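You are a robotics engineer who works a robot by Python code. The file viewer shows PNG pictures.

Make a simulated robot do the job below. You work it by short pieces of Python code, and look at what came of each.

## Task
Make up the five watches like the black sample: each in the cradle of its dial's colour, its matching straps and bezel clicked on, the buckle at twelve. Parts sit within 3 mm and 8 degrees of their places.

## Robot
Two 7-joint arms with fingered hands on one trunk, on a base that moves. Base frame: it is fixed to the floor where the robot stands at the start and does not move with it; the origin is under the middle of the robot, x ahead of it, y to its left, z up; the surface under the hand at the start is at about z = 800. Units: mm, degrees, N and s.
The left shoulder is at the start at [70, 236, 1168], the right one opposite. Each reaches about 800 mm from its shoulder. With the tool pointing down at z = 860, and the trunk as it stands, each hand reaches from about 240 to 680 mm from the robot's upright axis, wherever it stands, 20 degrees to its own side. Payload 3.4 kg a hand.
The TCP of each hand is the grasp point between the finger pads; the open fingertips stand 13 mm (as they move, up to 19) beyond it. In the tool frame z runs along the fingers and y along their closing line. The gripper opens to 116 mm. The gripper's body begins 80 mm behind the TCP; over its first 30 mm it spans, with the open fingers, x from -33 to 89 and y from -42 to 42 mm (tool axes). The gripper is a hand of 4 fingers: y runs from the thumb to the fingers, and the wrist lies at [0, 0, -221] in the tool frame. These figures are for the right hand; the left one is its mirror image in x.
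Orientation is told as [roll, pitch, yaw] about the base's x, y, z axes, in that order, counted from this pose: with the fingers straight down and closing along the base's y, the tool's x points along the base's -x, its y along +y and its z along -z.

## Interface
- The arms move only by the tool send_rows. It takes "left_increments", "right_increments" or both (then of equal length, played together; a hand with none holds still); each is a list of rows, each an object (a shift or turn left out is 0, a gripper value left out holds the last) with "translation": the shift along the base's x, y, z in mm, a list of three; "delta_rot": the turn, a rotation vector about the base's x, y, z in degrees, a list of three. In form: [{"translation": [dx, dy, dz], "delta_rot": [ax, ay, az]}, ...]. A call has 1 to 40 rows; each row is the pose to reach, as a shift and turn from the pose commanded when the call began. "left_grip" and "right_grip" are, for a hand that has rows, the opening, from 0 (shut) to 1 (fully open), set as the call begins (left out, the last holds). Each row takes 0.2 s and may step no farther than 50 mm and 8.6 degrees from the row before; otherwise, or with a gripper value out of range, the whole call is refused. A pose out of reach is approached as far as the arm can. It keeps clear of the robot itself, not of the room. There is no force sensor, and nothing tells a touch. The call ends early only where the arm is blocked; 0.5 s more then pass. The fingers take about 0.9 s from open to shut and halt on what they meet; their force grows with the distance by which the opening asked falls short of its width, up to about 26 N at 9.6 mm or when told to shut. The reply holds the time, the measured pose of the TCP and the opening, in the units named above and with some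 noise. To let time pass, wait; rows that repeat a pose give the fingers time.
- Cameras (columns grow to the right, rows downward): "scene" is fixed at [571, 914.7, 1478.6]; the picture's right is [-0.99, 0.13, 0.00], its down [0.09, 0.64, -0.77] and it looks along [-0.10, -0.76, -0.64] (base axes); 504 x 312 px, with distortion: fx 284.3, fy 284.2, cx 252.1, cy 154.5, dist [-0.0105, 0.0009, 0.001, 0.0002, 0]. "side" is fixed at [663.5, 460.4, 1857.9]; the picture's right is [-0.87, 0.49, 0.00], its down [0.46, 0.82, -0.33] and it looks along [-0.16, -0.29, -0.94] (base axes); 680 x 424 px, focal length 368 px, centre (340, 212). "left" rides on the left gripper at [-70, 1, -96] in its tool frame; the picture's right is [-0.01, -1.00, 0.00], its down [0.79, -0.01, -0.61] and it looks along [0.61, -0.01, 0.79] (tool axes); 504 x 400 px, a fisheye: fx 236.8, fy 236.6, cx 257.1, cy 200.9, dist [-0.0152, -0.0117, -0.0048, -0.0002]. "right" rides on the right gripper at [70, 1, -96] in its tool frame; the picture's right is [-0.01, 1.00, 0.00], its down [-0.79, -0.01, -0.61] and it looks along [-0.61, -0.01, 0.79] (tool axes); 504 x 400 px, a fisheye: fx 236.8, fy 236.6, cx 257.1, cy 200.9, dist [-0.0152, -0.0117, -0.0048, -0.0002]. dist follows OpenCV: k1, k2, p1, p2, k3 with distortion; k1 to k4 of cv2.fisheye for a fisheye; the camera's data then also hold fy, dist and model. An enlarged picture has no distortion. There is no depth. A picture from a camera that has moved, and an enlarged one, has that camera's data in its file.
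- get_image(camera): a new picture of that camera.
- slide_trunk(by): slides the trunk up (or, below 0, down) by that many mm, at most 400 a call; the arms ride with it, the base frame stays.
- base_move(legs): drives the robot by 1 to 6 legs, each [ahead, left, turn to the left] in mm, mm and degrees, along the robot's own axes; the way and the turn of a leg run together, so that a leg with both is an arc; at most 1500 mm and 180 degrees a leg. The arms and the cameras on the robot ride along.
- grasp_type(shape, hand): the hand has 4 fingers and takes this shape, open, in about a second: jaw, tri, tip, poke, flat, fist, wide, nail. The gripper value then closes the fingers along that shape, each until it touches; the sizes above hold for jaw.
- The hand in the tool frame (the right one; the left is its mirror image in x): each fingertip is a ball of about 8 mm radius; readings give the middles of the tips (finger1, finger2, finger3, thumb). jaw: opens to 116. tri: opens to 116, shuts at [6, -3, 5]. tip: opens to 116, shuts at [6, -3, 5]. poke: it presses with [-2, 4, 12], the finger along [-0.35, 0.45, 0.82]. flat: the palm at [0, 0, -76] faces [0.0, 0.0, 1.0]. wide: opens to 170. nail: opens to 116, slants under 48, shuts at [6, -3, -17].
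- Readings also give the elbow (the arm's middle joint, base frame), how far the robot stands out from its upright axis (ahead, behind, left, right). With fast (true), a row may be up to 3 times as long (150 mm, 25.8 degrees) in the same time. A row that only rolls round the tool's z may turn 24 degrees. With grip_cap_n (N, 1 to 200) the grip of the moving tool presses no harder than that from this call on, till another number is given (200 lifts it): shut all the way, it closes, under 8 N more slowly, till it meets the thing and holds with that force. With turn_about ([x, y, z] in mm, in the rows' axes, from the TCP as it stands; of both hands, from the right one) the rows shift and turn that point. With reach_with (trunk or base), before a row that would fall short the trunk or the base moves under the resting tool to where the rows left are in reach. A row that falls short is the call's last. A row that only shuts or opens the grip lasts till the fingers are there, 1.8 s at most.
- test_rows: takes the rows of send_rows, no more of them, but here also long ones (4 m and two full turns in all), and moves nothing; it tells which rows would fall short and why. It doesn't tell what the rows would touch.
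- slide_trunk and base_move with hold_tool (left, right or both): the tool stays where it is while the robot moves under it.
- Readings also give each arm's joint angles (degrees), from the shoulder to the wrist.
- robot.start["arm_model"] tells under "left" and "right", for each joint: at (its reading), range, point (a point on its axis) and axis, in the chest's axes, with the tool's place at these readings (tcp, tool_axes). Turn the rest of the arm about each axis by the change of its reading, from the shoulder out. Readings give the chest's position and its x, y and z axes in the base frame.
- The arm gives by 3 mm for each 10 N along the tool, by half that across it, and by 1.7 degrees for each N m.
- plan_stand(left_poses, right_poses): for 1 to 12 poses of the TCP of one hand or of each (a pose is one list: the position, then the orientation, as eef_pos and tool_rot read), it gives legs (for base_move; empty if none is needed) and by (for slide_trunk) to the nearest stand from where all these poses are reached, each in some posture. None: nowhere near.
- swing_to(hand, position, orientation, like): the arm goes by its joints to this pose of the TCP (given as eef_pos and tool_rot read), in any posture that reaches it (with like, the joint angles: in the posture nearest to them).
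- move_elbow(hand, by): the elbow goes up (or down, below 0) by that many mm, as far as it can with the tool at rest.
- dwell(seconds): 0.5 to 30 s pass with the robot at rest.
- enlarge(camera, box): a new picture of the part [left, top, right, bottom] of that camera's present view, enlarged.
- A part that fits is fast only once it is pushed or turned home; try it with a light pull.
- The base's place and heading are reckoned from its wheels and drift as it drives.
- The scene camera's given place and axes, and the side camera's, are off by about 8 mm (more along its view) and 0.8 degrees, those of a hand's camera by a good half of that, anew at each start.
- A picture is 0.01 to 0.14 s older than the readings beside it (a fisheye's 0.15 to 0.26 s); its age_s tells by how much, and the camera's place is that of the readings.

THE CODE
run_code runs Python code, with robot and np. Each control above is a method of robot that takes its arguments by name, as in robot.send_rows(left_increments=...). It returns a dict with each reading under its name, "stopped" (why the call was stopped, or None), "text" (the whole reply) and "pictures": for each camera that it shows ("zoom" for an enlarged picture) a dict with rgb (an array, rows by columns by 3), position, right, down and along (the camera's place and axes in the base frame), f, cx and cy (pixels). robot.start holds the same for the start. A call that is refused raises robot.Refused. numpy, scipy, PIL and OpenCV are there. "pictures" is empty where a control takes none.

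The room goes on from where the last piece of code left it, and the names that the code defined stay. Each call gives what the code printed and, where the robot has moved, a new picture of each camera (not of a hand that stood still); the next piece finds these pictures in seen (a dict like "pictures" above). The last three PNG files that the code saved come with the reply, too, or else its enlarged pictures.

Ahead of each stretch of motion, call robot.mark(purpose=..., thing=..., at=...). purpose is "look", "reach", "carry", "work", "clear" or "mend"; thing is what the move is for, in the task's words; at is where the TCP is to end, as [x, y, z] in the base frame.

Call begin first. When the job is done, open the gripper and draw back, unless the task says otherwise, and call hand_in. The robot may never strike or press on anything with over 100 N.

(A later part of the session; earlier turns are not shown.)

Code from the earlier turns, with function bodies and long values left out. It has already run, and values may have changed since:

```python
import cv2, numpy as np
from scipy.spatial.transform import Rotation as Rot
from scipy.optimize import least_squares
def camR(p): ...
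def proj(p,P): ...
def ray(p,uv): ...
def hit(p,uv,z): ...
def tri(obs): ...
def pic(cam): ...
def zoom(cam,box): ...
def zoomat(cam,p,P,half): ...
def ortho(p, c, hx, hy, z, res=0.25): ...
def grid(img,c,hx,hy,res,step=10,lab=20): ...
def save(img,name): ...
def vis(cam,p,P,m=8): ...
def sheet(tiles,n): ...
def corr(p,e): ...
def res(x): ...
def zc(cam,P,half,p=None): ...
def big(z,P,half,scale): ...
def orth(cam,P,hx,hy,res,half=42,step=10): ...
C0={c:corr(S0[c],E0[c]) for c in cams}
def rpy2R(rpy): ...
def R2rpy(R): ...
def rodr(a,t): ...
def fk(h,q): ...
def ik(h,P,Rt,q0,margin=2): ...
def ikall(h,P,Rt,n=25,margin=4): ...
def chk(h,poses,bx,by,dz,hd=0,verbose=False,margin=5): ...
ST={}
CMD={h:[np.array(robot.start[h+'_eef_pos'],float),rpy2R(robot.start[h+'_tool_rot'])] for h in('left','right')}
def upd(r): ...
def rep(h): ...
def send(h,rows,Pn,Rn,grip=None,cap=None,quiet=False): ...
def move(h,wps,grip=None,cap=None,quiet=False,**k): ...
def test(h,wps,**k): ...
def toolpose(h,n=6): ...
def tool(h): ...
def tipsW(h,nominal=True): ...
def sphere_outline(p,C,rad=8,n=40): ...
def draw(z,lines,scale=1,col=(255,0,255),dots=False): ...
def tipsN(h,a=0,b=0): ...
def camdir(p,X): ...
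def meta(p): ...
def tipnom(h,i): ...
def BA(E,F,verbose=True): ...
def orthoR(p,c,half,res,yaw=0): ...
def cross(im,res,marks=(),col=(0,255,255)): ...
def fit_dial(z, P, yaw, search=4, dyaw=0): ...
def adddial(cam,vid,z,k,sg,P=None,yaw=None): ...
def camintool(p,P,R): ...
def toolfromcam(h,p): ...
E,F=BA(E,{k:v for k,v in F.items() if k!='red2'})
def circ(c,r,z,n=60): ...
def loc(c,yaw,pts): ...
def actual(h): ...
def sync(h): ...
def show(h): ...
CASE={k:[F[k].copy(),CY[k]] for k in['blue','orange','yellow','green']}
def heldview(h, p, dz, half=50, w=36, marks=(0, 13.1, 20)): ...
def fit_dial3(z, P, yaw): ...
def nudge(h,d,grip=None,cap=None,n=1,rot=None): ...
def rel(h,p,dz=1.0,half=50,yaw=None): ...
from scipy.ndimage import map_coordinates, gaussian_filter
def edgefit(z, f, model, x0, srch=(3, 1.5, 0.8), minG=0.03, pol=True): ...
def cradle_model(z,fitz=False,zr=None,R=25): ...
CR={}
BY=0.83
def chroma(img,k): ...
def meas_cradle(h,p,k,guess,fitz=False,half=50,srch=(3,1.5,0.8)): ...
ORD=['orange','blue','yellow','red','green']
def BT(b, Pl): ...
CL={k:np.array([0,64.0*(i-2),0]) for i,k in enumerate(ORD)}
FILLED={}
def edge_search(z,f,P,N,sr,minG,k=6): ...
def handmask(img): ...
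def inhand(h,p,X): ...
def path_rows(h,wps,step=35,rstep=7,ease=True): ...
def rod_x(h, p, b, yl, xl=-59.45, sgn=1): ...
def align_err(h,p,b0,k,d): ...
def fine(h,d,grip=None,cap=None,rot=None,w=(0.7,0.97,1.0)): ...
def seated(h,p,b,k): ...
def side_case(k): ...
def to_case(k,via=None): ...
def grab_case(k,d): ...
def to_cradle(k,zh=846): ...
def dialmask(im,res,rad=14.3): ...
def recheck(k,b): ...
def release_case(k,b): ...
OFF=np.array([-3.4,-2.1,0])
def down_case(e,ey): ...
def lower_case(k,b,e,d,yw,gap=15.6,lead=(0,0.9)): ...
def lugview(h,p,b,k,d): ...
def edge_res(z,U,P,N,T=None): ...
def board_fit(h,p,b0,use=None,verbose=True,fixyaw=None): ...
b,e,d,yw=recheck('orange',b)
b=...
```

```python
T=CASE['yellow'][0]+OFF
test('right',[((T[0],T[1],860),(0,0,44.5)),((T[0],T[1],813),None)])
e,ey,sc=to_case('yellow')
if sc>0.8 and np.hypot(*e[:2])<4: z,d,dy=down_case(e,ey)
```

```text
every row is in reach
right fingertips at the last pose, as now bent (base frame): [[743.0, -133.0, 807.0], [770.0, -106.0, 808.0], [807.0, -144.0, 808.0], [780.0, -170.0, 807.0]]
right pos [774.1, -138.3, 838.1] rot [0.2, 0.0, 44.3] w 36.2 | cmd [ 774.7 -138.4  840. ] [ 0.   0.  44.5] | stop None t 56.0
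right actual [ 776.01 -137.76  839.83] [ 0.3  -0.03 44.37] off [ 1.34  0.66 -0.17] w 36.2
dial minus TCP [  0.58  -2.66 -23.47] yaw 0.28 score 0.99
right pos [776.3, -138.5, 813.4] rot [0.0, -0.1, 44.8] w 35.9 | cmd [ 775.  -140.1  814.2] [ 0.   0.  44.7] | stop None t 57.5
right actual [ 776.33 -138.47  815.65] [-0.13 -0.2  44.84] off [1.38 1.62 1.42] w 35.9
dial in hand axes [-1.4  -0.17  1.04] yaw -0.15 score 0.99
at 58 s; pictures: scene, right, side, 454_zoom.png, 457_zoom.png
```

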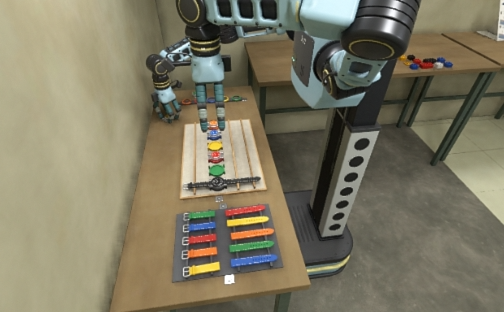

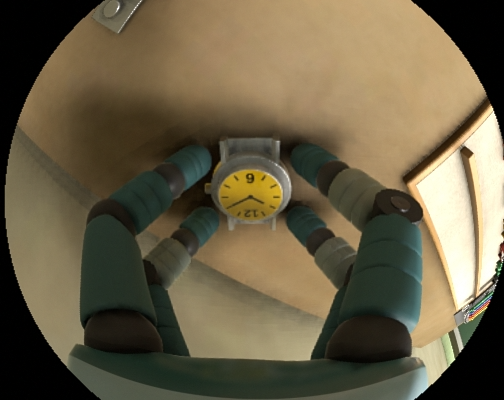

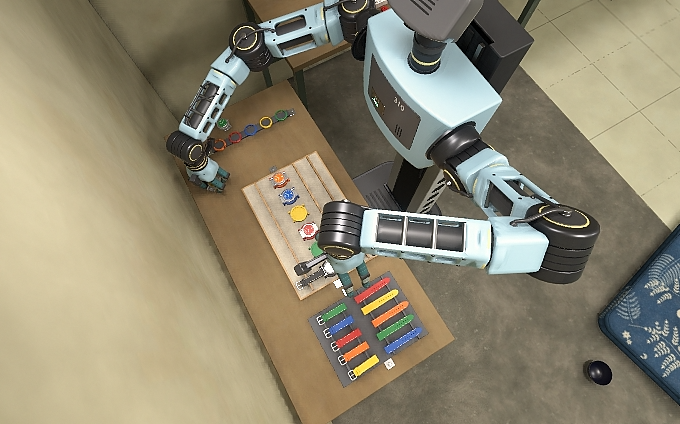

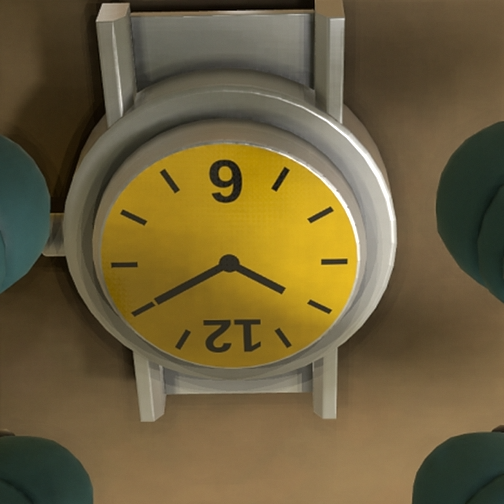

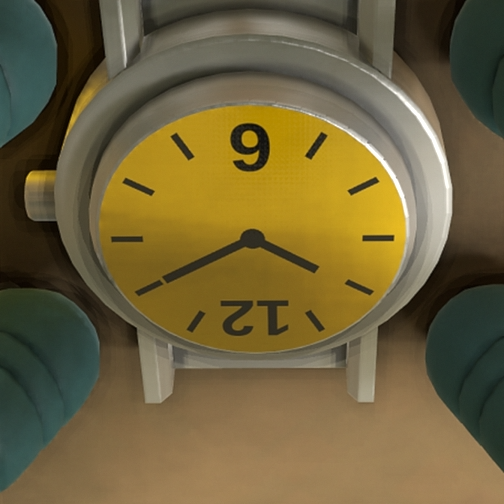

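```python
if grab_case('yellow',d):
    b,e,rx,yw,dy=to_cradle('yellow'); z,d,dy=rel('right',pic('right'))
    if np.hypot(*e[:2])<3.5: b,e,d,yw=lower_case('yellow',b,e,d,yw,gap=15.8,lead=(0,0.45))
lugview('right',pic('right'),b,'yellow',d)
```

```text
right pos [774.4, -139.8, 814.8] rot [-0.1, -0.1, 44.8] w 21.4 | cmd [ 774.3 -140.9  814.2] [ 0.   0.  44.7] | stop None t 58.3
right pos [590.0, 84.1, 845.4] rot [0.0, 0.1, 1.0] w 23.2 | cmd [590.1  83.6 846. ] [0.  0.  0.8] | stop None t 62.5
right actual [590.09  82.95 847.15] [0.02 0.2  1.  ] off [ 0.02 -0.62  1.15] w 23.2
dial in hand axes [0.87 0.82 0.2 ] yaw 0.65 score 0.99
board [591.68  82.13 819.23   0.83] [('orange', 5, 14), ('blue', 13, 13), ('yellow', 48, 50), ('red', 13, 13), ('green', 33, 33)] rms 0.12
cradle-minus-dial [  0.7   -1.67 -28.12] rod says dx 0.15 yaw -0.17
dial in hand axes [0.87 0.82 0.2 ] yaw 0.65 score 0.99
right pos [590.1, 81.6, 832.9] rot [0.0, 0.1, 1.0] w 23.2 | cmd [590.8  82.4 833.9] [0.  0.  0.8] | stop None t 63.7
right actual [591.41  81.61 833.02] [0.05 0.23 1.01] off [ 0.64 -0.74 -0.86] w 23.2
dial in hand axes [0.91 0.83 0.15] yaw 0.65 score 0.98
board [592.1   82.95 817.38   0.74] [('orange', 2, 4), ('blue', 12, 12), ('yellow', 55, 56), ('red', 12, 12), ('green', 7, 7)] rms 0.12
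cradle-minus-dial [ -0.2    0.5  -15.78] rod says dx 0.2 yaw -0.27
TCP over rim 15.63
at 64 s; pictures: scene, right, side, a.png
```

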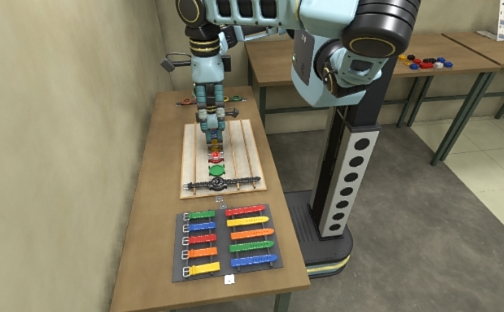

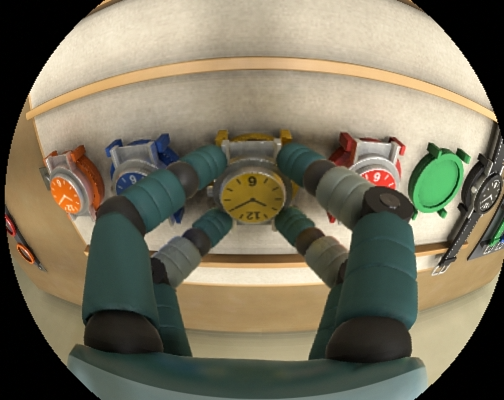

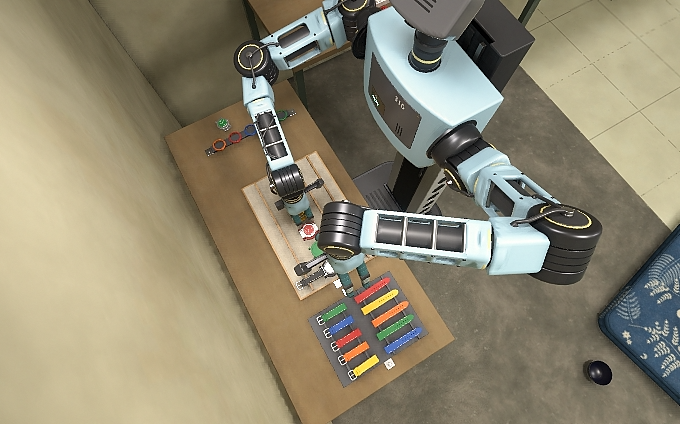

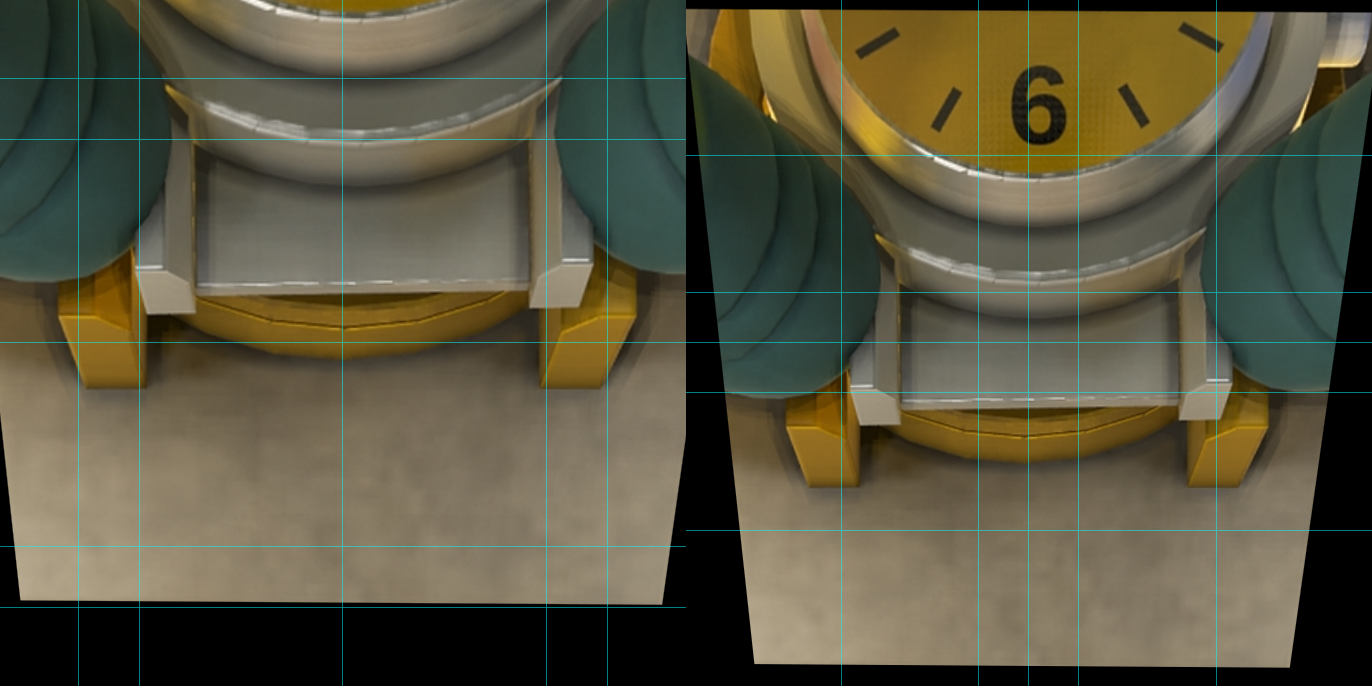

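```python
r=fine('right',[0,0.45,-0.5],w=(0.7,1.0)); b,e,d,yw=recheck('yellow',b)
if abs(e[1])<0.75 and abs(e[0])<0.75: b=release_case('yellow',b)
else: lugview('right',pic('right'),b,'yellow',d)
```

```text
right pos [590.3, 82.4, 833.0] rot [0.0, 0.1, 1.0] w 23.2 | cmd [590.8  82.8 833.4] [0.  0.  0.8] | stop None t 64.2
right actual [591.44  84.1  832.53] [0.   0.22 1.06] off [ 0.67  1.3  -0.85] w 23.2
dial in hand axes [0.9  0.82 0.16] yaw 0.65 score 0.99
board [592.07  85.55 816.98   0.86] [('orange', 1, 2), ('blue', 11, 12), ('yellow', 54, 54), ('red', 12, 12), ('green', 8, 8)] rms 0.12
cradle-minus-dial [ -0.24   0.62 -15.71] rod says dx 0.15 yaw -0.2
TCP over rim 15.55
right pos [590.8, 82.4, 833.2] rot [0.0, 0.1, 1.0] w 36.1 | cmd [590.8  82.8 833.4] [0.  0.  0.8] | stop None t 65.2
board [592.71  84.47 817.62   0.89] [('orange', 2, 2), ('blue', 10, 10), ('yellow', 45, 46), ('red', 9, 9), ('green', 7, 7)] rms 0.1
yellow dial on board [ 0.37 -0.05 11.43] yaw -0.85 score 0.99
at 65 s; pictures: scene, right, side, a.png
```

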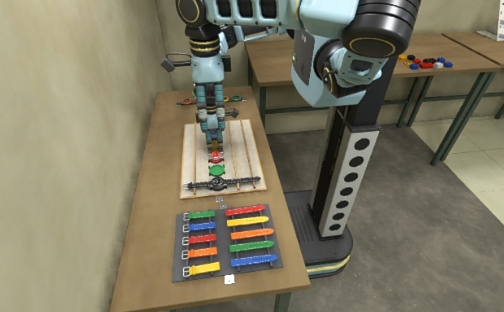

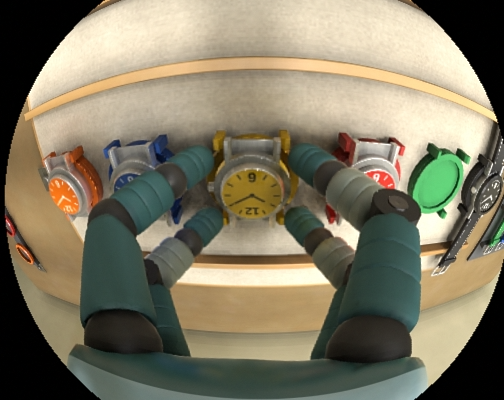

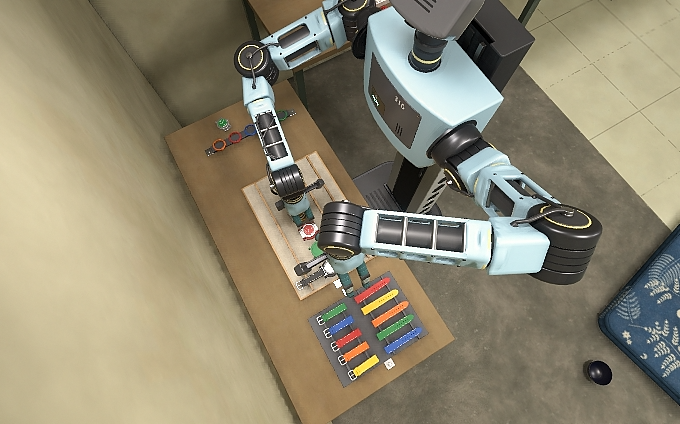

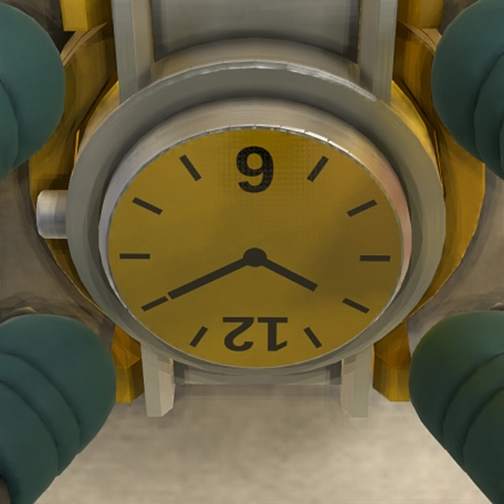

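```python
T=CASE['green'][0]+OFF; side_case('green')
test('right',[((T[0],T[1],860),(0,0,-71.6)),((T[0],T[1],813),None)])
e,ey,sc=to_case('green')
if sc>0.8 and np.hypot(*e[:2])<4: z,d,dy=down_case(e,ey)
def check_dials(ks):
    for k in ks:
        c=CR[k]+[0,0,10.5]; ob=[];ys=[]
        for cam in('side','scene'):
            zz=corr(zoomat(cam,C0[cam],c,42),E[cam]); Q,y,s_=fit_dial(zz,c,BY); ob.append((zz,proj(zz,Q))); ys.append((round(y,1),round(float(s_),2)))
        X,rs=tri(ob); print(k,(X-CR[k]).round(2),np.round(rs,2),ys)
check_dials(['orange','blue','yellow','red'])
z2=corr(zoomat('scene',C0['scene'],CR['yellow']+[0,0,10],42),E['scene']); save(cv2.resize(z2['rgb'],None,fx=2.5,fy=2.5,interpolation=cv2.INTER_CUBIC),'b.png')
```

```text
side green [ 668.9 -319.8  815.7] -71.5 0.96
every row is in reach
right fingertips at the last pose, as now bent (base frame): [[685.0, -296.0, 807.0], [697.0, -332.0, 808.0], [647.0, -348.0, 808.0], [636.0, -313.0, 807.0]]
right pos [664.5, -321.3, 838.9] rot [-0.2, 0.2, -71.7] w 36.3 | cmd [ 665.5 -321.8  840. ] [  0.    0.  -71.6] | stop None t 69.6
right actual [ 666.4  -321.82  840.71] [  0.01   0.07 -71.62] off [0.85 0.01 0.71] w 36.3
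dial minus TCP [  0.52  -0.07 -23.95] yaw -0.03 score 1.0
right pos [666.5, -320.7, 814.3] rot [-0.1, 0.2, -71.7] w 36.4 | cmd [ 665.8 -321.9  813.8] [  0.    0.  -71.7] | stop None t 71.0
right actual [ 667.06 -321.37  814.61] [  0.08   0.15 -71.63] off [1.25 0.51 0.86] w 36.4
dial in hand axes [ 0.41 -1.07  1.15] yaw 0.0 score 1.0
orange [-0.27 -0.34 10.51] [0.05 0.05] [(np.float64(1.5), 0.94), (np.float64(1.5), 0.76)]
blue [ 0.55 -0.37 10.39] [0.05 0.05] [(np.float64(1.7), 0.97), (np.float64(1.7), 0.8)]
yellow [ 0.5  -0.3  10.28] [0.03 0.03] [(np.float64(-0.0), 0.98), (np.float64(-0.0), 0.88)]
red [-0.3  -0.35 10.18] [0.01 0.01] [(np.float64(1.3), 0.97), (np.float64(1.5), 0.81)]
at 71 s; pictures: scene, right, side, b.png
```

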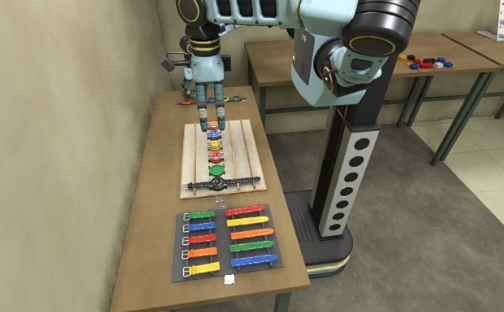

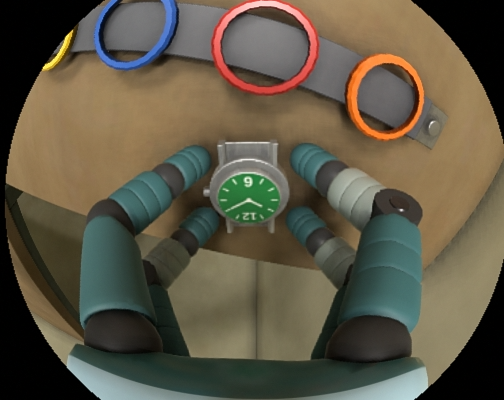

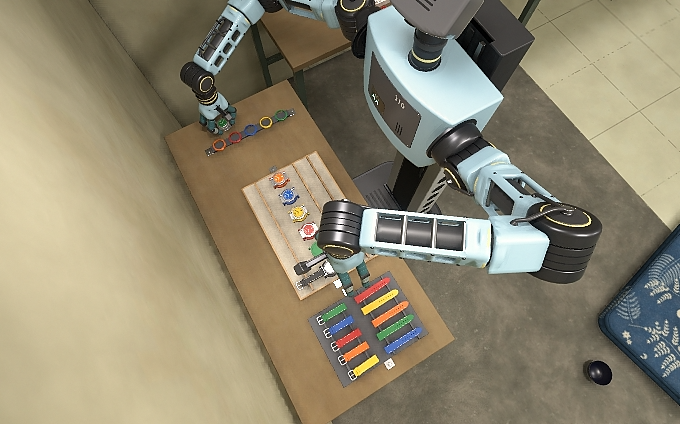

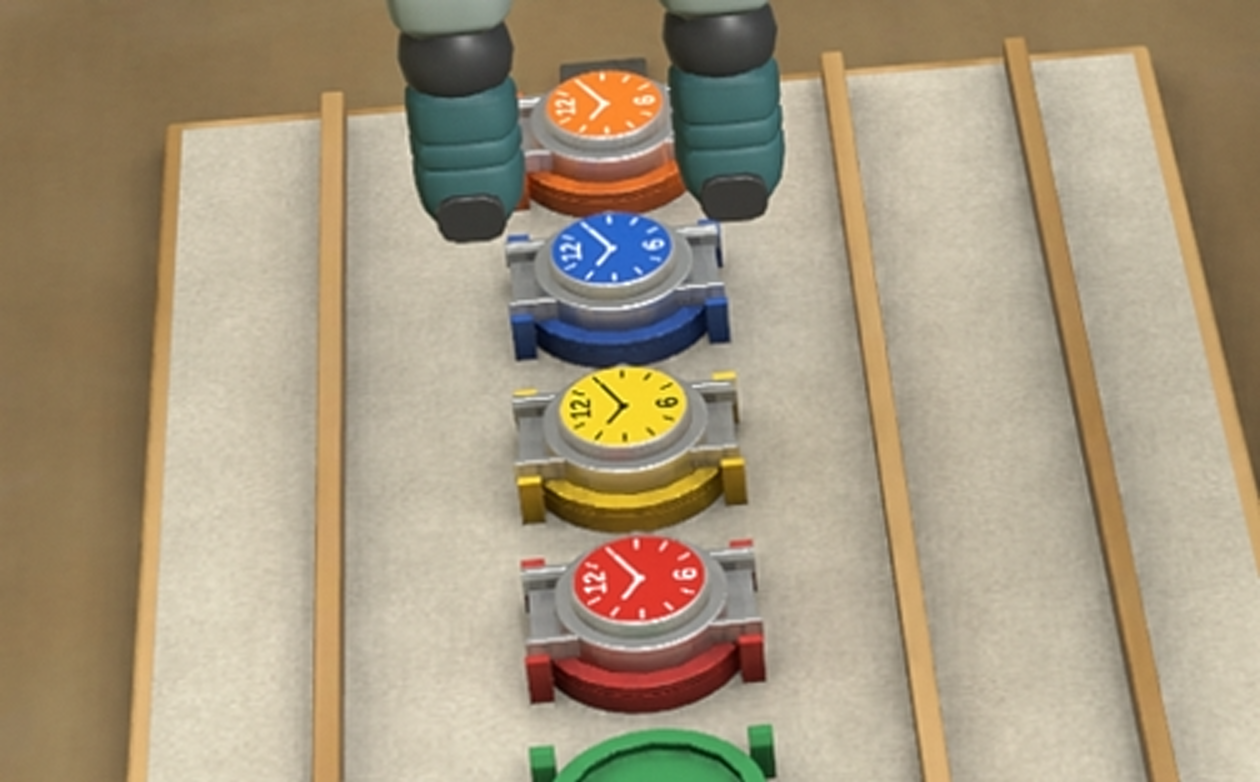

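```python
d_green=d
pr=pic('right'); ZB_red=corr(zoomat('right',corr(pr,E['right']),[652,-254,814],60),E['right']); ZB_or=corr(zoomat('right',corr(pr,E['right']),[708,-252,814],55),E['right'])
save(np.hstack([cv2.resize(z_['rgb'],None,fx=1.4,fy=1.4,interpolation=cv2.INTER_CUBIC) for z_ in(ZB_red,ZB_or)]),'a.png')
ZS=816.5
t=[]
for cam,c in [('side',(645,470,ZS)),('scene',(645,470,ZS))]:
    z_=corr(zoomat(cam,C0[cam],c,60 if cam=='side' else 55),E[cam]); t.append(grid(ortho(z_,c,55,105,ZS,0.17),c,55,105,0.17,lab=10))
save(np.vstack(t),'b.png')
```

```text
at 71 s; pictures: a.png, b.png
```

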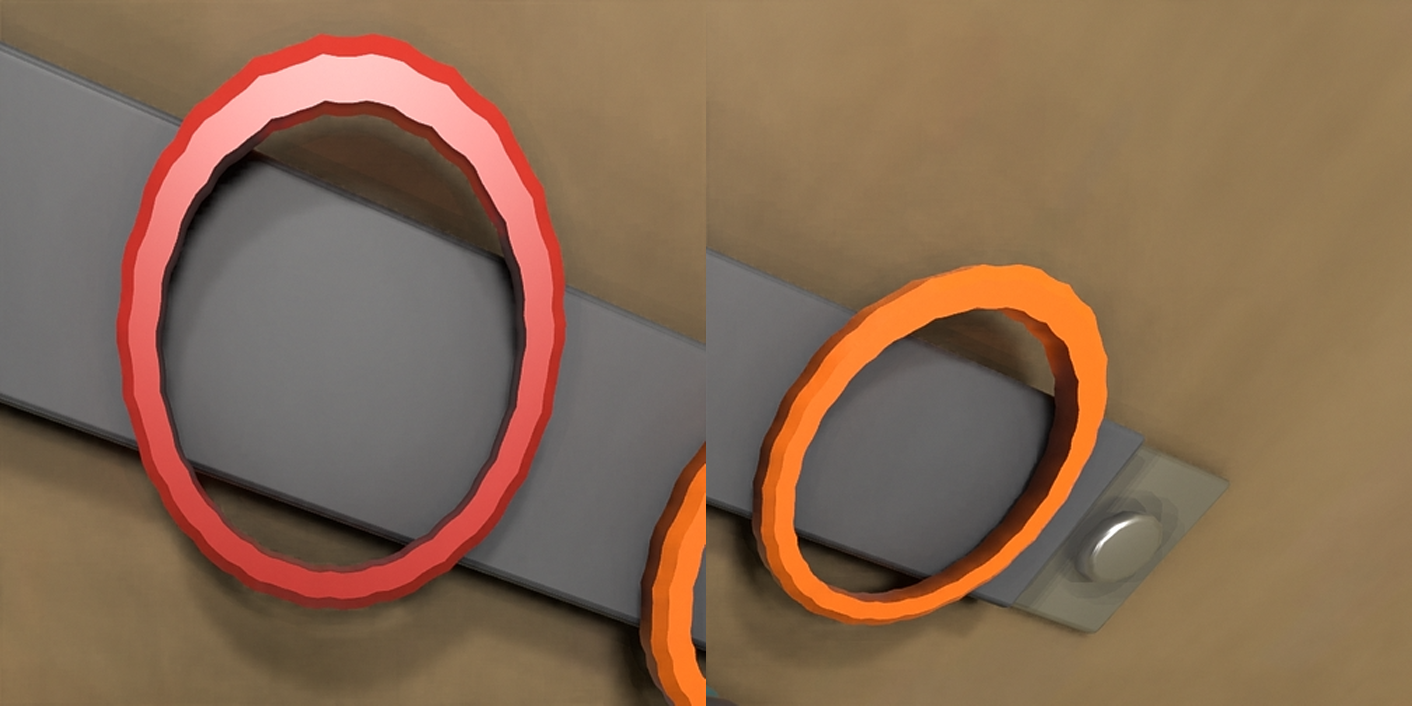

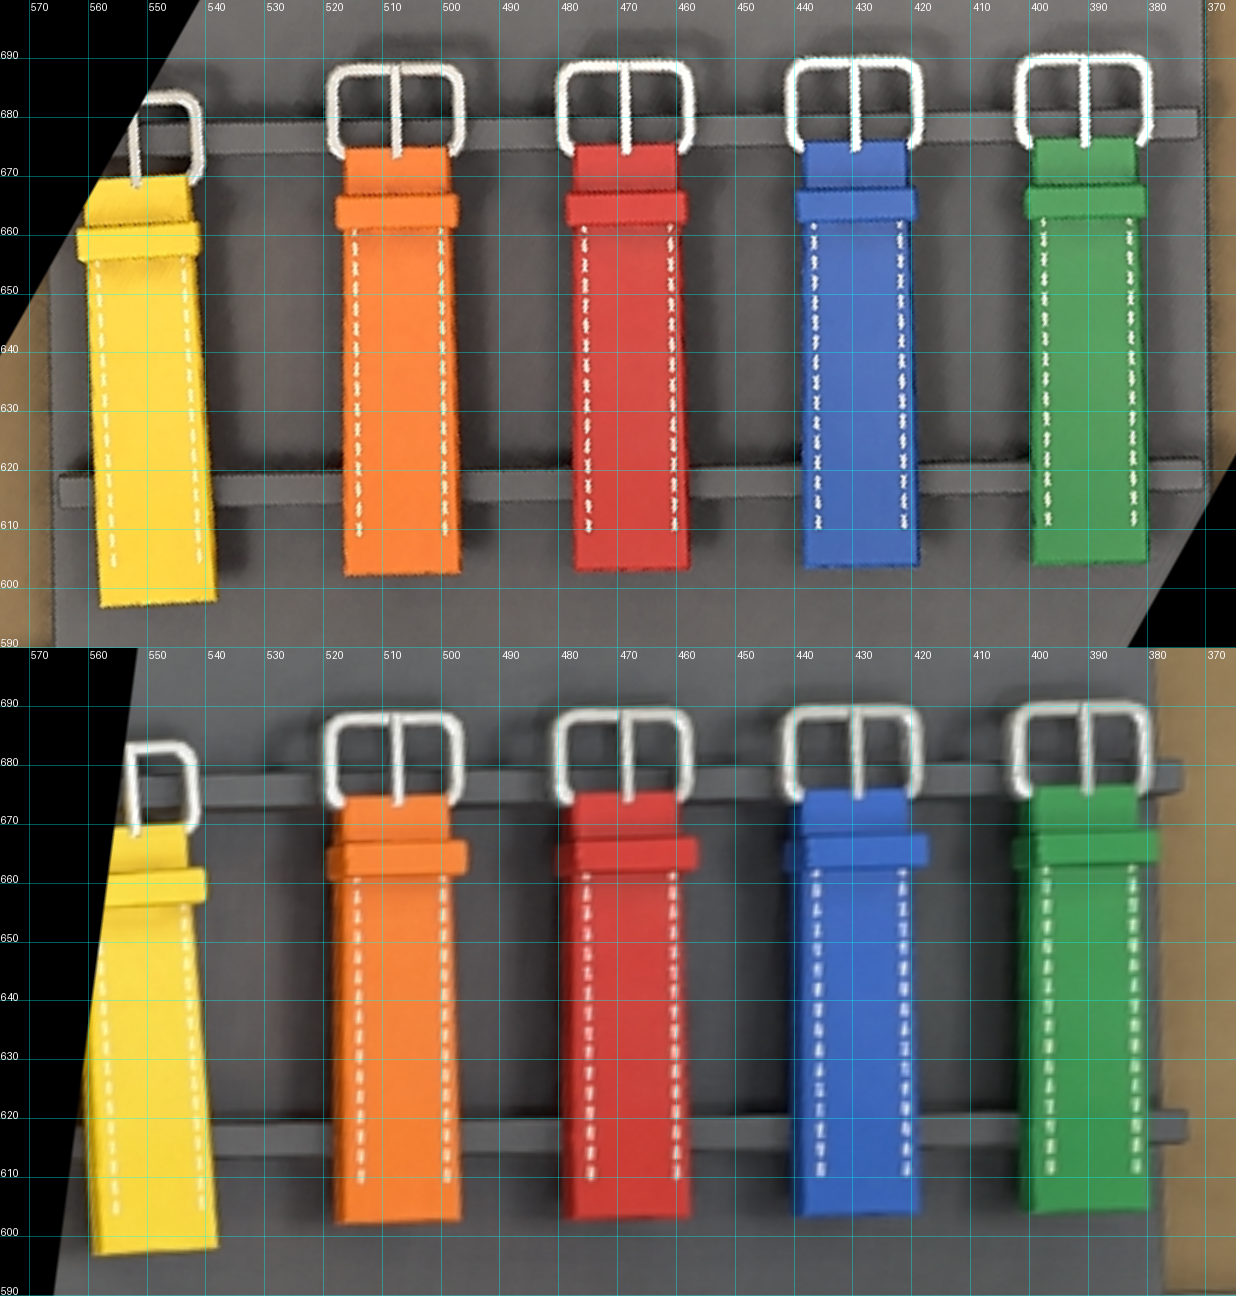

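```python
TH=3.0
def hw(kind,s): return 9.85-s*(1/72 if kind=='S' else 1/100)
def strap_pts(kind,x,srange=None,withend=True):
    # x=(X,Y,Ztop,yaw[,pitch,roll]); S runs to +x from its end, L to -x
    sg=1 if kind=='S' else -1
    ss=np.arange(*(srange or ((1,57,1.0) if kind=='S' else (1,95,1.5))))
    Pl=[[sg*s,sy*hw(kind,s),0] for sy in(-1,1) for s in ss]; Nl=[[0,sy,0] for sy in(-1,1) for s in ss]
    if withend:
        for v in np.arange(-8.5,8.6,0.7): Pl.append([0,v,0]);Nl.append([-sg,0,0])
    if kind=='S' and srange is None:
        for v in list(np.arange(-7.5,-1.9,0.7))+list(np.arange(2,7.6,0.7)): Pl.append([72.2,v,0]);Nl.append([1,0,0])
    return np.array(Pl,float),np.array(Nl,float)
def spose(x,Pl):
    R=Rot.from_euler('xyz',[x[5] if len(x)>5 else 0,x[4] if len(x)>4 else 0,x[3]],degrees=True); return np.array(x[:3])+R.apply(Pl)
def strap_fit(zs,kind,k,x0,fitz=False,srch=(3,1.5,0.8),srange=None,verbose=True,fitpitch=False,hand=True,ret=False):
    if isinstance(zs,dict): zs=[zs]
    x=np.array(x0,float); x=np.r_[x,np.zeros(5-len(x))] if len(x)<5 else x; Pl0,Nl=strap_pts(kind,x,srange); V=[]
    for z in zs:
        f=gaussian_filter(chroma(z['rgb'],k),0.8); Pl=Pl0.copy()
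        near=((np.array(z['position'])-spose(x,Pl0))*Nl).sum(1)>0; Pl[near,2]-=TH
        hm=cv2.dilate(handmask(z['rgb']).astype(np.uint8),np.ones((7,7),np.uint8)) if hand else np.zeros(f.shape,np.uint8)
        V.append((z,f,Pl,hm))
    free=[0,1,3]+([2] if fitz else [])+([4] if fitpitch else [])
    for sr in srch:
        D=[]
        for z,f,Pl,hm in V:
            U,ok=edge_search(z,f,spose(x,Pl),Nl,sr,0.2); i=np.clip(U[:,1].astype(int),0,f.shape[0]-1);j=np.clip(U[:,0].astype(int),0,f.shape[1]-1); ok&=hm[i,j]==0
            if ok.any(): D.append((z,U[ok],Pl[ok],Nl[ok]))
        def res(y):
            xx=x.copy();xx[free]=y; return np.concatenate([edge_res(z,U,spose(xx,Pl),N) for z,U,Pl,N in D]+[(xx-np.r_[x0,np.zeros(5-len(x0))])[free]*0.02])
        s=least_squares(res,x[free],loss='soft_l1' if sr>2.5 else 'cauchy',f_scale=0.2); x[free]=s.x
    inl=np.abs(s.fun)<0.35; nend=sum(int(((np.abs(edge_res(z,U,spose(x,Pl),N))<0.35)&(N[:,0]!=0)).sum()) for z,U,Pl,N in D)
    if verbose: print(kind,k,x.round(2),'inl',int(inl.sum()),'/',len(inl),'end',nend,'rms',np.sqrt(np.mean(s.fun[inl]**2)).round(2))
    return (x,D) if ret else x
STR={}
g={('S','green'):(604,390,0.8),('S','blue'):(603.5,428.5,0.8),('S','red'):(603,467.5,0.8),('S','orange'):(602.5,506.6,0.8),('S','yellow'):(597.5,548,2.8),
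   ('L','red'):(572,396,2.5),('L','yellow'):(570,431,0.8),('L','orange'):(562,473,2),('L','green'):(569,508.5,0.8),('L','blue'):(568.5,547.5,0.8)}
pl=pic('left')
for (kind,k),(X,Y,yw) in g.items():
    c=[X+(36 if kind=='S' else -50),Y,ZS]
    zs=[corr(zoomat(cam,C0[cam],c,50),E[cam]) for cam in('side','scene')]
    STR[kind,k]=strap_fit(zs,kind,k,[X,Y,ZS,yw],fitz=True)
    zl=corr(zoomat('left',corr(pl,E['left']),c,48),E['left']); xl=strap_fit(zl,kind,k,STR[kind,k][:4]+[-2,-3,0,0],verbose=False); print('   left cam offset',(xl-STR[kind,k]).round(2))
save(zl['rgb'],'a.png')
```

```text
S green [604.15 389.79 815.66   0.92   0.  ] inl 133 / 141 end 49 rms 0.1
   left cam offset [-0.98 -2.66  0.   -0.32  0.  ]
S blue [603.75 428.46 821.37   0.83   0.  ] inl 90 / 92 end 30 rms 0.06
   left cam offset [-0.53 -3.61  0.   -0.07  0.  ]
S red [602.96 467.86 816.09   1.04   0.  ] inl 153 / 162 end 50 rms 0.1
   left cam offset [-0.77 -2.67  0.   -0.23  0.  ]
S orange [602.27 507.1  816.05   0.91   0.  ] inl 151 / 157 end 50 rms 0.09
   left cam offset [-0.87 -3.64  0.   -0.32  0.  ]
S yellow [597.14 548.28 818.24   3.36   0.  ] inl 165 / 165 end 50 rms 0.1
   left cam offset [-0.42 -4.47  0.   -0.77  0.  ]
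L red [573.28 396.24 818.98   4.     0.  ] inl 114 / 126 end 37 rms 0.12
   left cam offset [-0.75 -6.08  0.   -0.54  0.  ]
L yellow [571.27 428.7  815.66   0.83   0.  ] inl 150 / 160 end 31 rms 0.13
   left cam offset [-1.18 -3.02  0.    0.03  0.  ]
L orange [563.78 470.9  816.     1.59   0.  ] inl 155 / 158 end 41 rms 0.13
   left cam offset [-0.96 -3.18  0.   -0.11  0.  ]
L green [570.18 505.93 816.26   0.43   0.  ] inl 165 / 194 end 32 rms 0.17
   left cam offset [-1.47 -2.38  0.   -0.01  0.  ]
L blue [569.24 545.48 816.3    0.77   0.  ] inl 149 / 160 end 26 rms 0.09
   left cam offset [-0.85 -3.38  0.   -0.4   0.  ]
at 71 s; pictures: a.png
```

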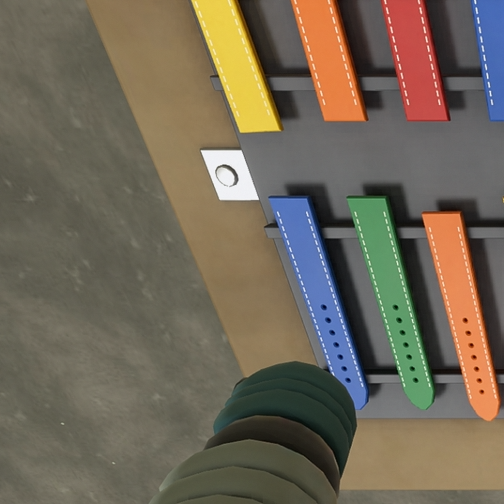

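```python
ZS=816.1
for (kind,k) in list(STR):
    x0=STR[kind,k].copy(); X,Y,yw=g[kind,k]; c=[X+(36 if kind=='S' else -50),Y,ZS]
    zs=[corr(zoomat(cam,C0[cam],c,50),E[cam]) for cam in('side','scene')]
    STR[kind,k]=strap_fit(zs,kind,k,[x0[0],x0[1] if abs(x0[2]-ZS)<1 else Y-0.5,ZS,x0[3]])
ch=np.array(ST['chest position'])
for sd in([45,70,-65,100,-100,80,-70],[30,60,-45,100,-110,85,-80]):
    q,e_,pt=ik('left',np.array([521.5,542.5,885])-ch,rpy2R([0,0,0.8]),sd,5); print(q.round(0),e_,pt[3]+ch)
```

```text
S green [604.16 389.71 816.1    1.13   0.  ] inl 124 / 133 end 50 rms 0.12
S blue [603.44 428.23 816.1    0.84   0.  ] inl 109 / 109 end 50 rms 0.06
S red [602.96 467.85 816.1    1.07   0.  ] inl 153 / 162 end 50 rms 0.1
S orange [602.28 507.1  816.1    0.93   0.  ] inl 150 / 155 end 50 rms 0.09
S yellow [597.13 547.62 816.1    2.91   0.  ] inl 135 / 137 end 50 rms 0.11
L red [573.24 393.42 816.1    3.53   0.  ] inl 126 / 134 end 37 rms 0.14
L yellow [571.33 428.73 816.1    0.79   0.  ] inl 137 / 152 end 30 rms 0.15
L orange [563.77 470.93 816.1    1.59   0.  ] inl 152 / 156 end 42 rms 0.13
L green [569.95 505.97 816.1    0.51   0.  ] inl 168 / 196 end 31 rms 0.19
L blue [569.75 545.42 816.1    0.73   0.  ] inl 146 / 157 end 25 rms 0.1
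[ 43. 103. -62. 113. -88.  69. -77.] 0.006997936430342586 [ 237.405  573.368 1212.596]
[ 17. 108. -42. 113. -82.  61. -78.] 0.017170805202013365 [ 252.937  566.62  1248.674]
at 71 s; pictures: 572_zoom.png, 573_zoom.png, 574_zoom.png
```

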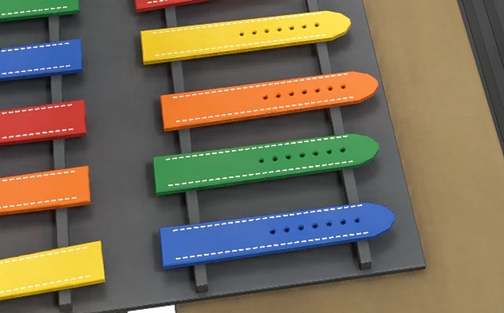

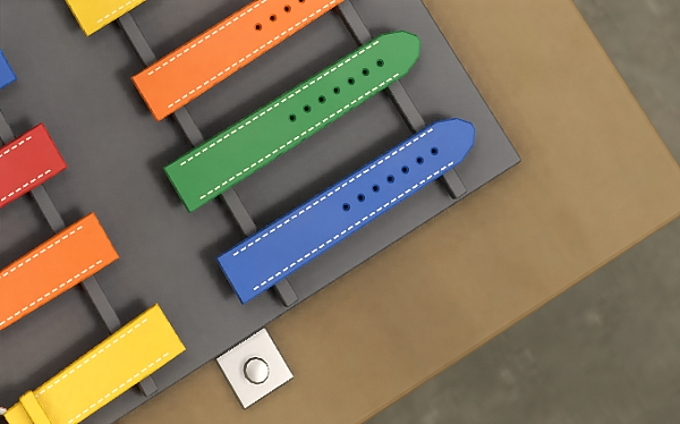

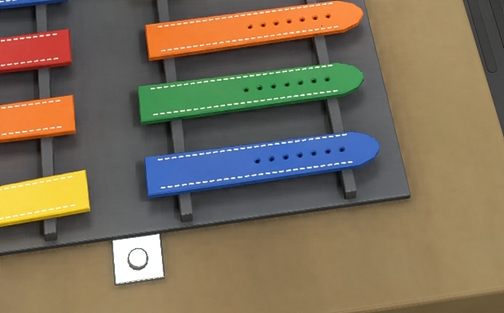

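```python
z,d,dy=rel('right',pic('right'))
ok=grab_case('green',d)
q,e_,pt=ik('left',np.array([545,500,900])-ch,rpy2R([0,0,0.8]),[68,70,-85,105,-100,80,-60],5); print(q.round(0),e_,pt[3]+ch)
robot.mark(purpose='reach',thing='blue long strap',at=[522,542,820])
r=upd(robot.swing_to(hand='left',position=[545,500,900],orientation=[0,0,0.8],like=q.tolist()))
CMD['left']=[np.array([545.,500,900]),rpy2R([0,0,0.8])]; rep('left'); print(r['left_joint angles'],r['left_elbow'],r['stopped'],r['chest position']); rep('right')
```

```text
dial in hand axes [ 0.41 -1.07  1.15] yaw 0.0 score 1.0
right pos [665.1, -321.3, 814.0] rot [0.0, 0.3, -71.6] w 21.9 | cmd [ 665.2 -322.4  813.8] [  0.    0.  -71.7] | stop None t 71.8
[ 70.  95. -82. 115. -93.  79. -69.] 0.06084677752647262 [ 255.725  576.002 1180.604]
left pos [544.8, 500.6, 900.1] rot [0.2, 0.0, 0.9] w 115.8 | cmd [545. 500. 900.] [0.  0.  0.8] | stop None t 75.0
[57.2, 96.7, -67.8, 116.3, -91.6, 79.2, -68.7] [256.2, 574.0, 1179.3] None [186.1, 66.4, 1167.2]
right pos [665.1, -321.1, 813.5] rot [0.0, 0.3, -71.6] w 23.7 | cmd [ 665.2 -322.4  813.8] [  0.    0.  -71.7] | stop None t 75.0
at 75 s; pictures: scene, right, left, side, 576_zoom.png
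```

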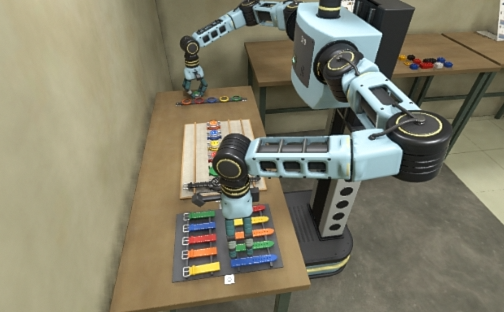

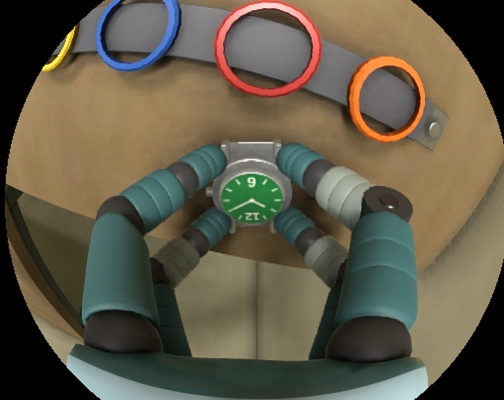

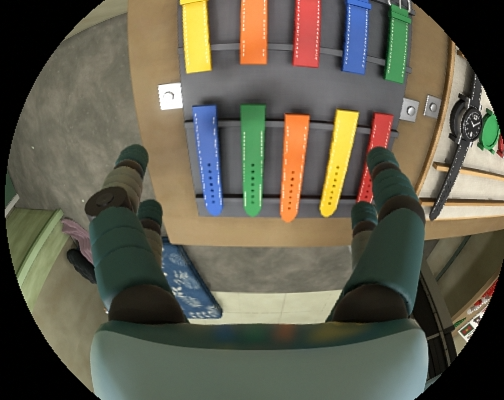

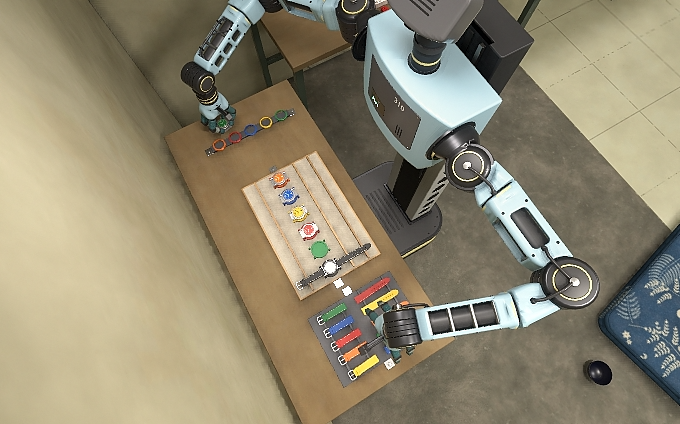

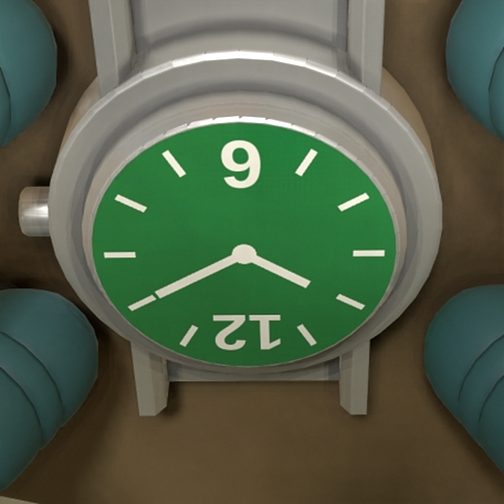

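```python
T=CR['green']+OFF; P=CMD['right'][0]
test('right',[(P+[0,0,45],None),((T[0],T[1],866),(0,0,BY),45),((T[0],T[1],832),None)])
```

```text
every row is in reach
right fingertips at the last pose, as now bent (base frame): [[569.0, 230.0, 826.0], [607.0, 231.0, 827.0], [608.0, 193.0, 827.0], [571.0, 193.0, 827.0]]
at 75 s; pictures: scene, side
```

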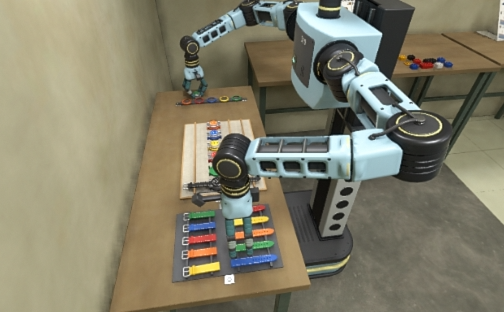

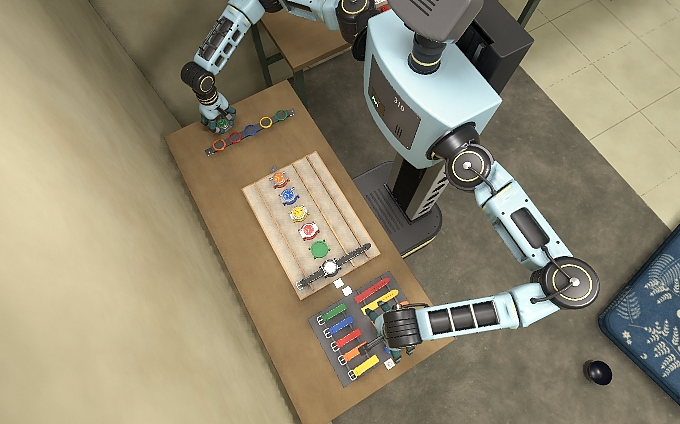

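```python
DL={'orange':np.array([-0.3,-128,10.9]),'blue':np.array([0.55,-64,10.9]),'yellow':np.array([0.45,0,10.9]),'red':np.array([-0.3,64,10.9]),'sample':np.array([0.0,192,10.9])}
DYAW={'orange':0.65,'blue':0.85,'yellow':-0.85,'red':0.55,'sample':0}
_bf=board_fit
def board_fit(h,p,b0,use=None,verbose=True,skipdial=()):
    pc=corr(p,E[h]); feats=[]; o=np.array(pc['position']); dials=[]
    for k,Pl in DL.items():
        c=BT(b0,Pl)
        if k in skipdial or not vis(h,pc,c,25) or np.linalg.norm((c-o)[:2])>215: continue
        z=corr(zoomat(h,pc,c,42),E[h]); Q,y,sc=fit_dial(z,c,b0[3]+DYAW[k],search=5)
        if sc>0.85: dials.append((k,Pl,(Q-o)/np.linalg.norm(Q-o)))
    def dres(y): return [np.cross(BT(y,Pl)-o,dd)*4 for k,Pl,dd in dials]
    b=np.array(b0,float)
    if dials: b=least_squares(lambda y:np.concatenate(dres(y)+[(y-b0)*[0.3,0.3,0.5,8]]),b).x
    a=np.radians(np.arange(0,360,4.0)); N=np.stack([np.cos(a),np.sin(a),0*a],1)
    for k in (ORD if use is None else use):
        c=BT(b,CL[k])
        if not vis(h,pc,c,30) or np.linalg.norm((c-o)[:2])>180: continue
        z=corr(zoomat(h,pc,c+[8*np.sign(o[0]-c[0]),0,0],55),E[h]); f=gaussian_filter(chroma(z['rgb'],k),0.8)
        near=((o-c-25*N)*N).sum(1)>0; Pl=CL[k]+25*N; Pl[near,2]-=8
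        keep=~((np.abs(np.abs(N[:,1]*25)-16)<3.5)&(np.abs(N[:,0])>0.6))
        if k in FILLED: keep&=near
        if k in STRAPPED: keep&=np.abs(N[:,1])>0.75
        Pl=Pl[keep];Nl=N[keep];Tl=np.cross(Nl,[0,0,1.]); wt=np.ones(len(Pl))*(1 if abs(o[1]-c[1])<90 else 0.5)
        if abs(o[1]-c[1])<12:
            sx=np.sign(o[0]-c[0]); ex=[]
            for sy in(-1,1):
                for zz in np.linspace(-7.3,-3,8):
                    ex.append((CL[k]+[27.1*sx,18.1*sy,zz],[0,sy,0],[0,0,1]))
                    if zz<-5.5: ex.append((CL[k]+[27.1*sx,13.8*sy,zz],[0,-sy,0],[0,0,1]))
                for yy in np.linspace(14.6,17.3,5): ex.append((CL[k]+[27.1*sx,yy*sy,-8],[sx,0,0],[0,1,0]))
            ex=np.array(ex,float); Pl=np.vstack([Pl,ex[:,0]]);Nl=np.vstack([Nl,ex[:,1]]);Tl=np.vstack([Tl,ex[:,2]]); wt=np.r_[wt,np.full(len(ex),1.5)]
        hm=cv2.dilate(handmask(z['rgb']).astype(np.uint8),np.ones((9,9),np.uint8))
        if len(Pl): feats.append((k,z,f,Pl,Nl,Tl,wt,hm))
    for sr in(3.0,1.6,0.9):
        D=[]
        for k,z,f,Pl,Nl,Tl,wt,hm in feats:
            U,ok=edge_search(z,f,BT(b,Pl),Nl,sr,0.2); ij=np.clip(U.astype(int),0,503); ok&=hm[ij[:,1],ij[:,0]]==0; D.append((z,U[ok],Pl[ok],Nl[ok],Tl[ok],wt[ok],k))
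        def res(y):
            r=[edge_res(z,U,BT(y,Pl),Nl,Tl)*wt for z,U,Pl,Nl,Tl,wt,k in D if len(U)]
            return np.concatenate(r+[np.tile(v/4,12) for v in dres(y)]+[[(y[3]-b0[3]),(y[2]-b0[2])*0.1]])
        s=least_squares(res,b,loss='soft_l1' if sr>2.5 else 'cauchy',f_scale=0.25); b=s.x
    if verbose: print('board',b.round(2),[(k,int((np.abs(edge_res(z,U,BT(b,Pl),Nl,Tl))<0.35).sum()),len(U)) for z,U,Pl,Nl,Tl,wt,k in D if len(U)],'dials',[(k[0],round(float(np.linalg.norm(v)/4),2)) for (k,_,_),v in zip(dials,dres(b))])
    return b
STRAPPED=set()
b,e,rx,yw,dy=to_cradle('green'); z,d,dy=rel('right',pic('right'))
if np.hypot(*e[:2])<3.5: b,e,d,yw=lower_case('green',b,e,d,yw,gap=15.6,lead=(0,0.6))
lugview('right',pic('right'),b,'green',d)
```

```text
right pos [587.5, 211.5, 845.1] rot [-0.2, 0.1, 0.6] w 23.8 | cmd [588.2 211.5 846. ] [0.  0.  0.8] | stop None t 80.7
right actual [589.85 212.13 845.93] [-0.13 -0.02  0.69] off [ 1.64  0.66 -0.07] w 23.8
dial in hand axes [-0.22  0.53  1.9 ] yaw -0.15 score 0.99
board [593.    83.17 819.41   0.77] [('yellow', 27, 28), ('red', 13, 13), ('green', 37, 42)] dials [('y', 0.08)]
cradle-minus-dial [  1.65  -1.52 -28.43] rod says dx 0.25 yaw 0.08
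dial in hand axes [-0.22  0.53  1.9 ] yaw -0.15 score 0.98
right pos [589.7, 211.5, 833.5] rot [-0.2, 0.1, 0.6] w 23.4 | cmd [589.9 210.6 835.1] [0.  0.  0.8] | stop None t 82.1
right actual [591.3  211.09 835.26] [-0.1   0.12  0.7 ] off [1.44 0.54 0.18] w 23.4
dial in hand axes [0.03 0.33 1.49] yaw -0.65 score 0.99
board [591.86  83.87 819.96   0.77] [('yellow', 14, 14), ('red', 12, 12), ('green', 39, 49)] dials [('y', 0.08)]
cradle-minus-dial [ -1.18   0.46 -16.78] rod says dx 0.2 yaw 0.06
TCP over rim 15.29
at 82 s; pictures: scene, right, side, a.png
```

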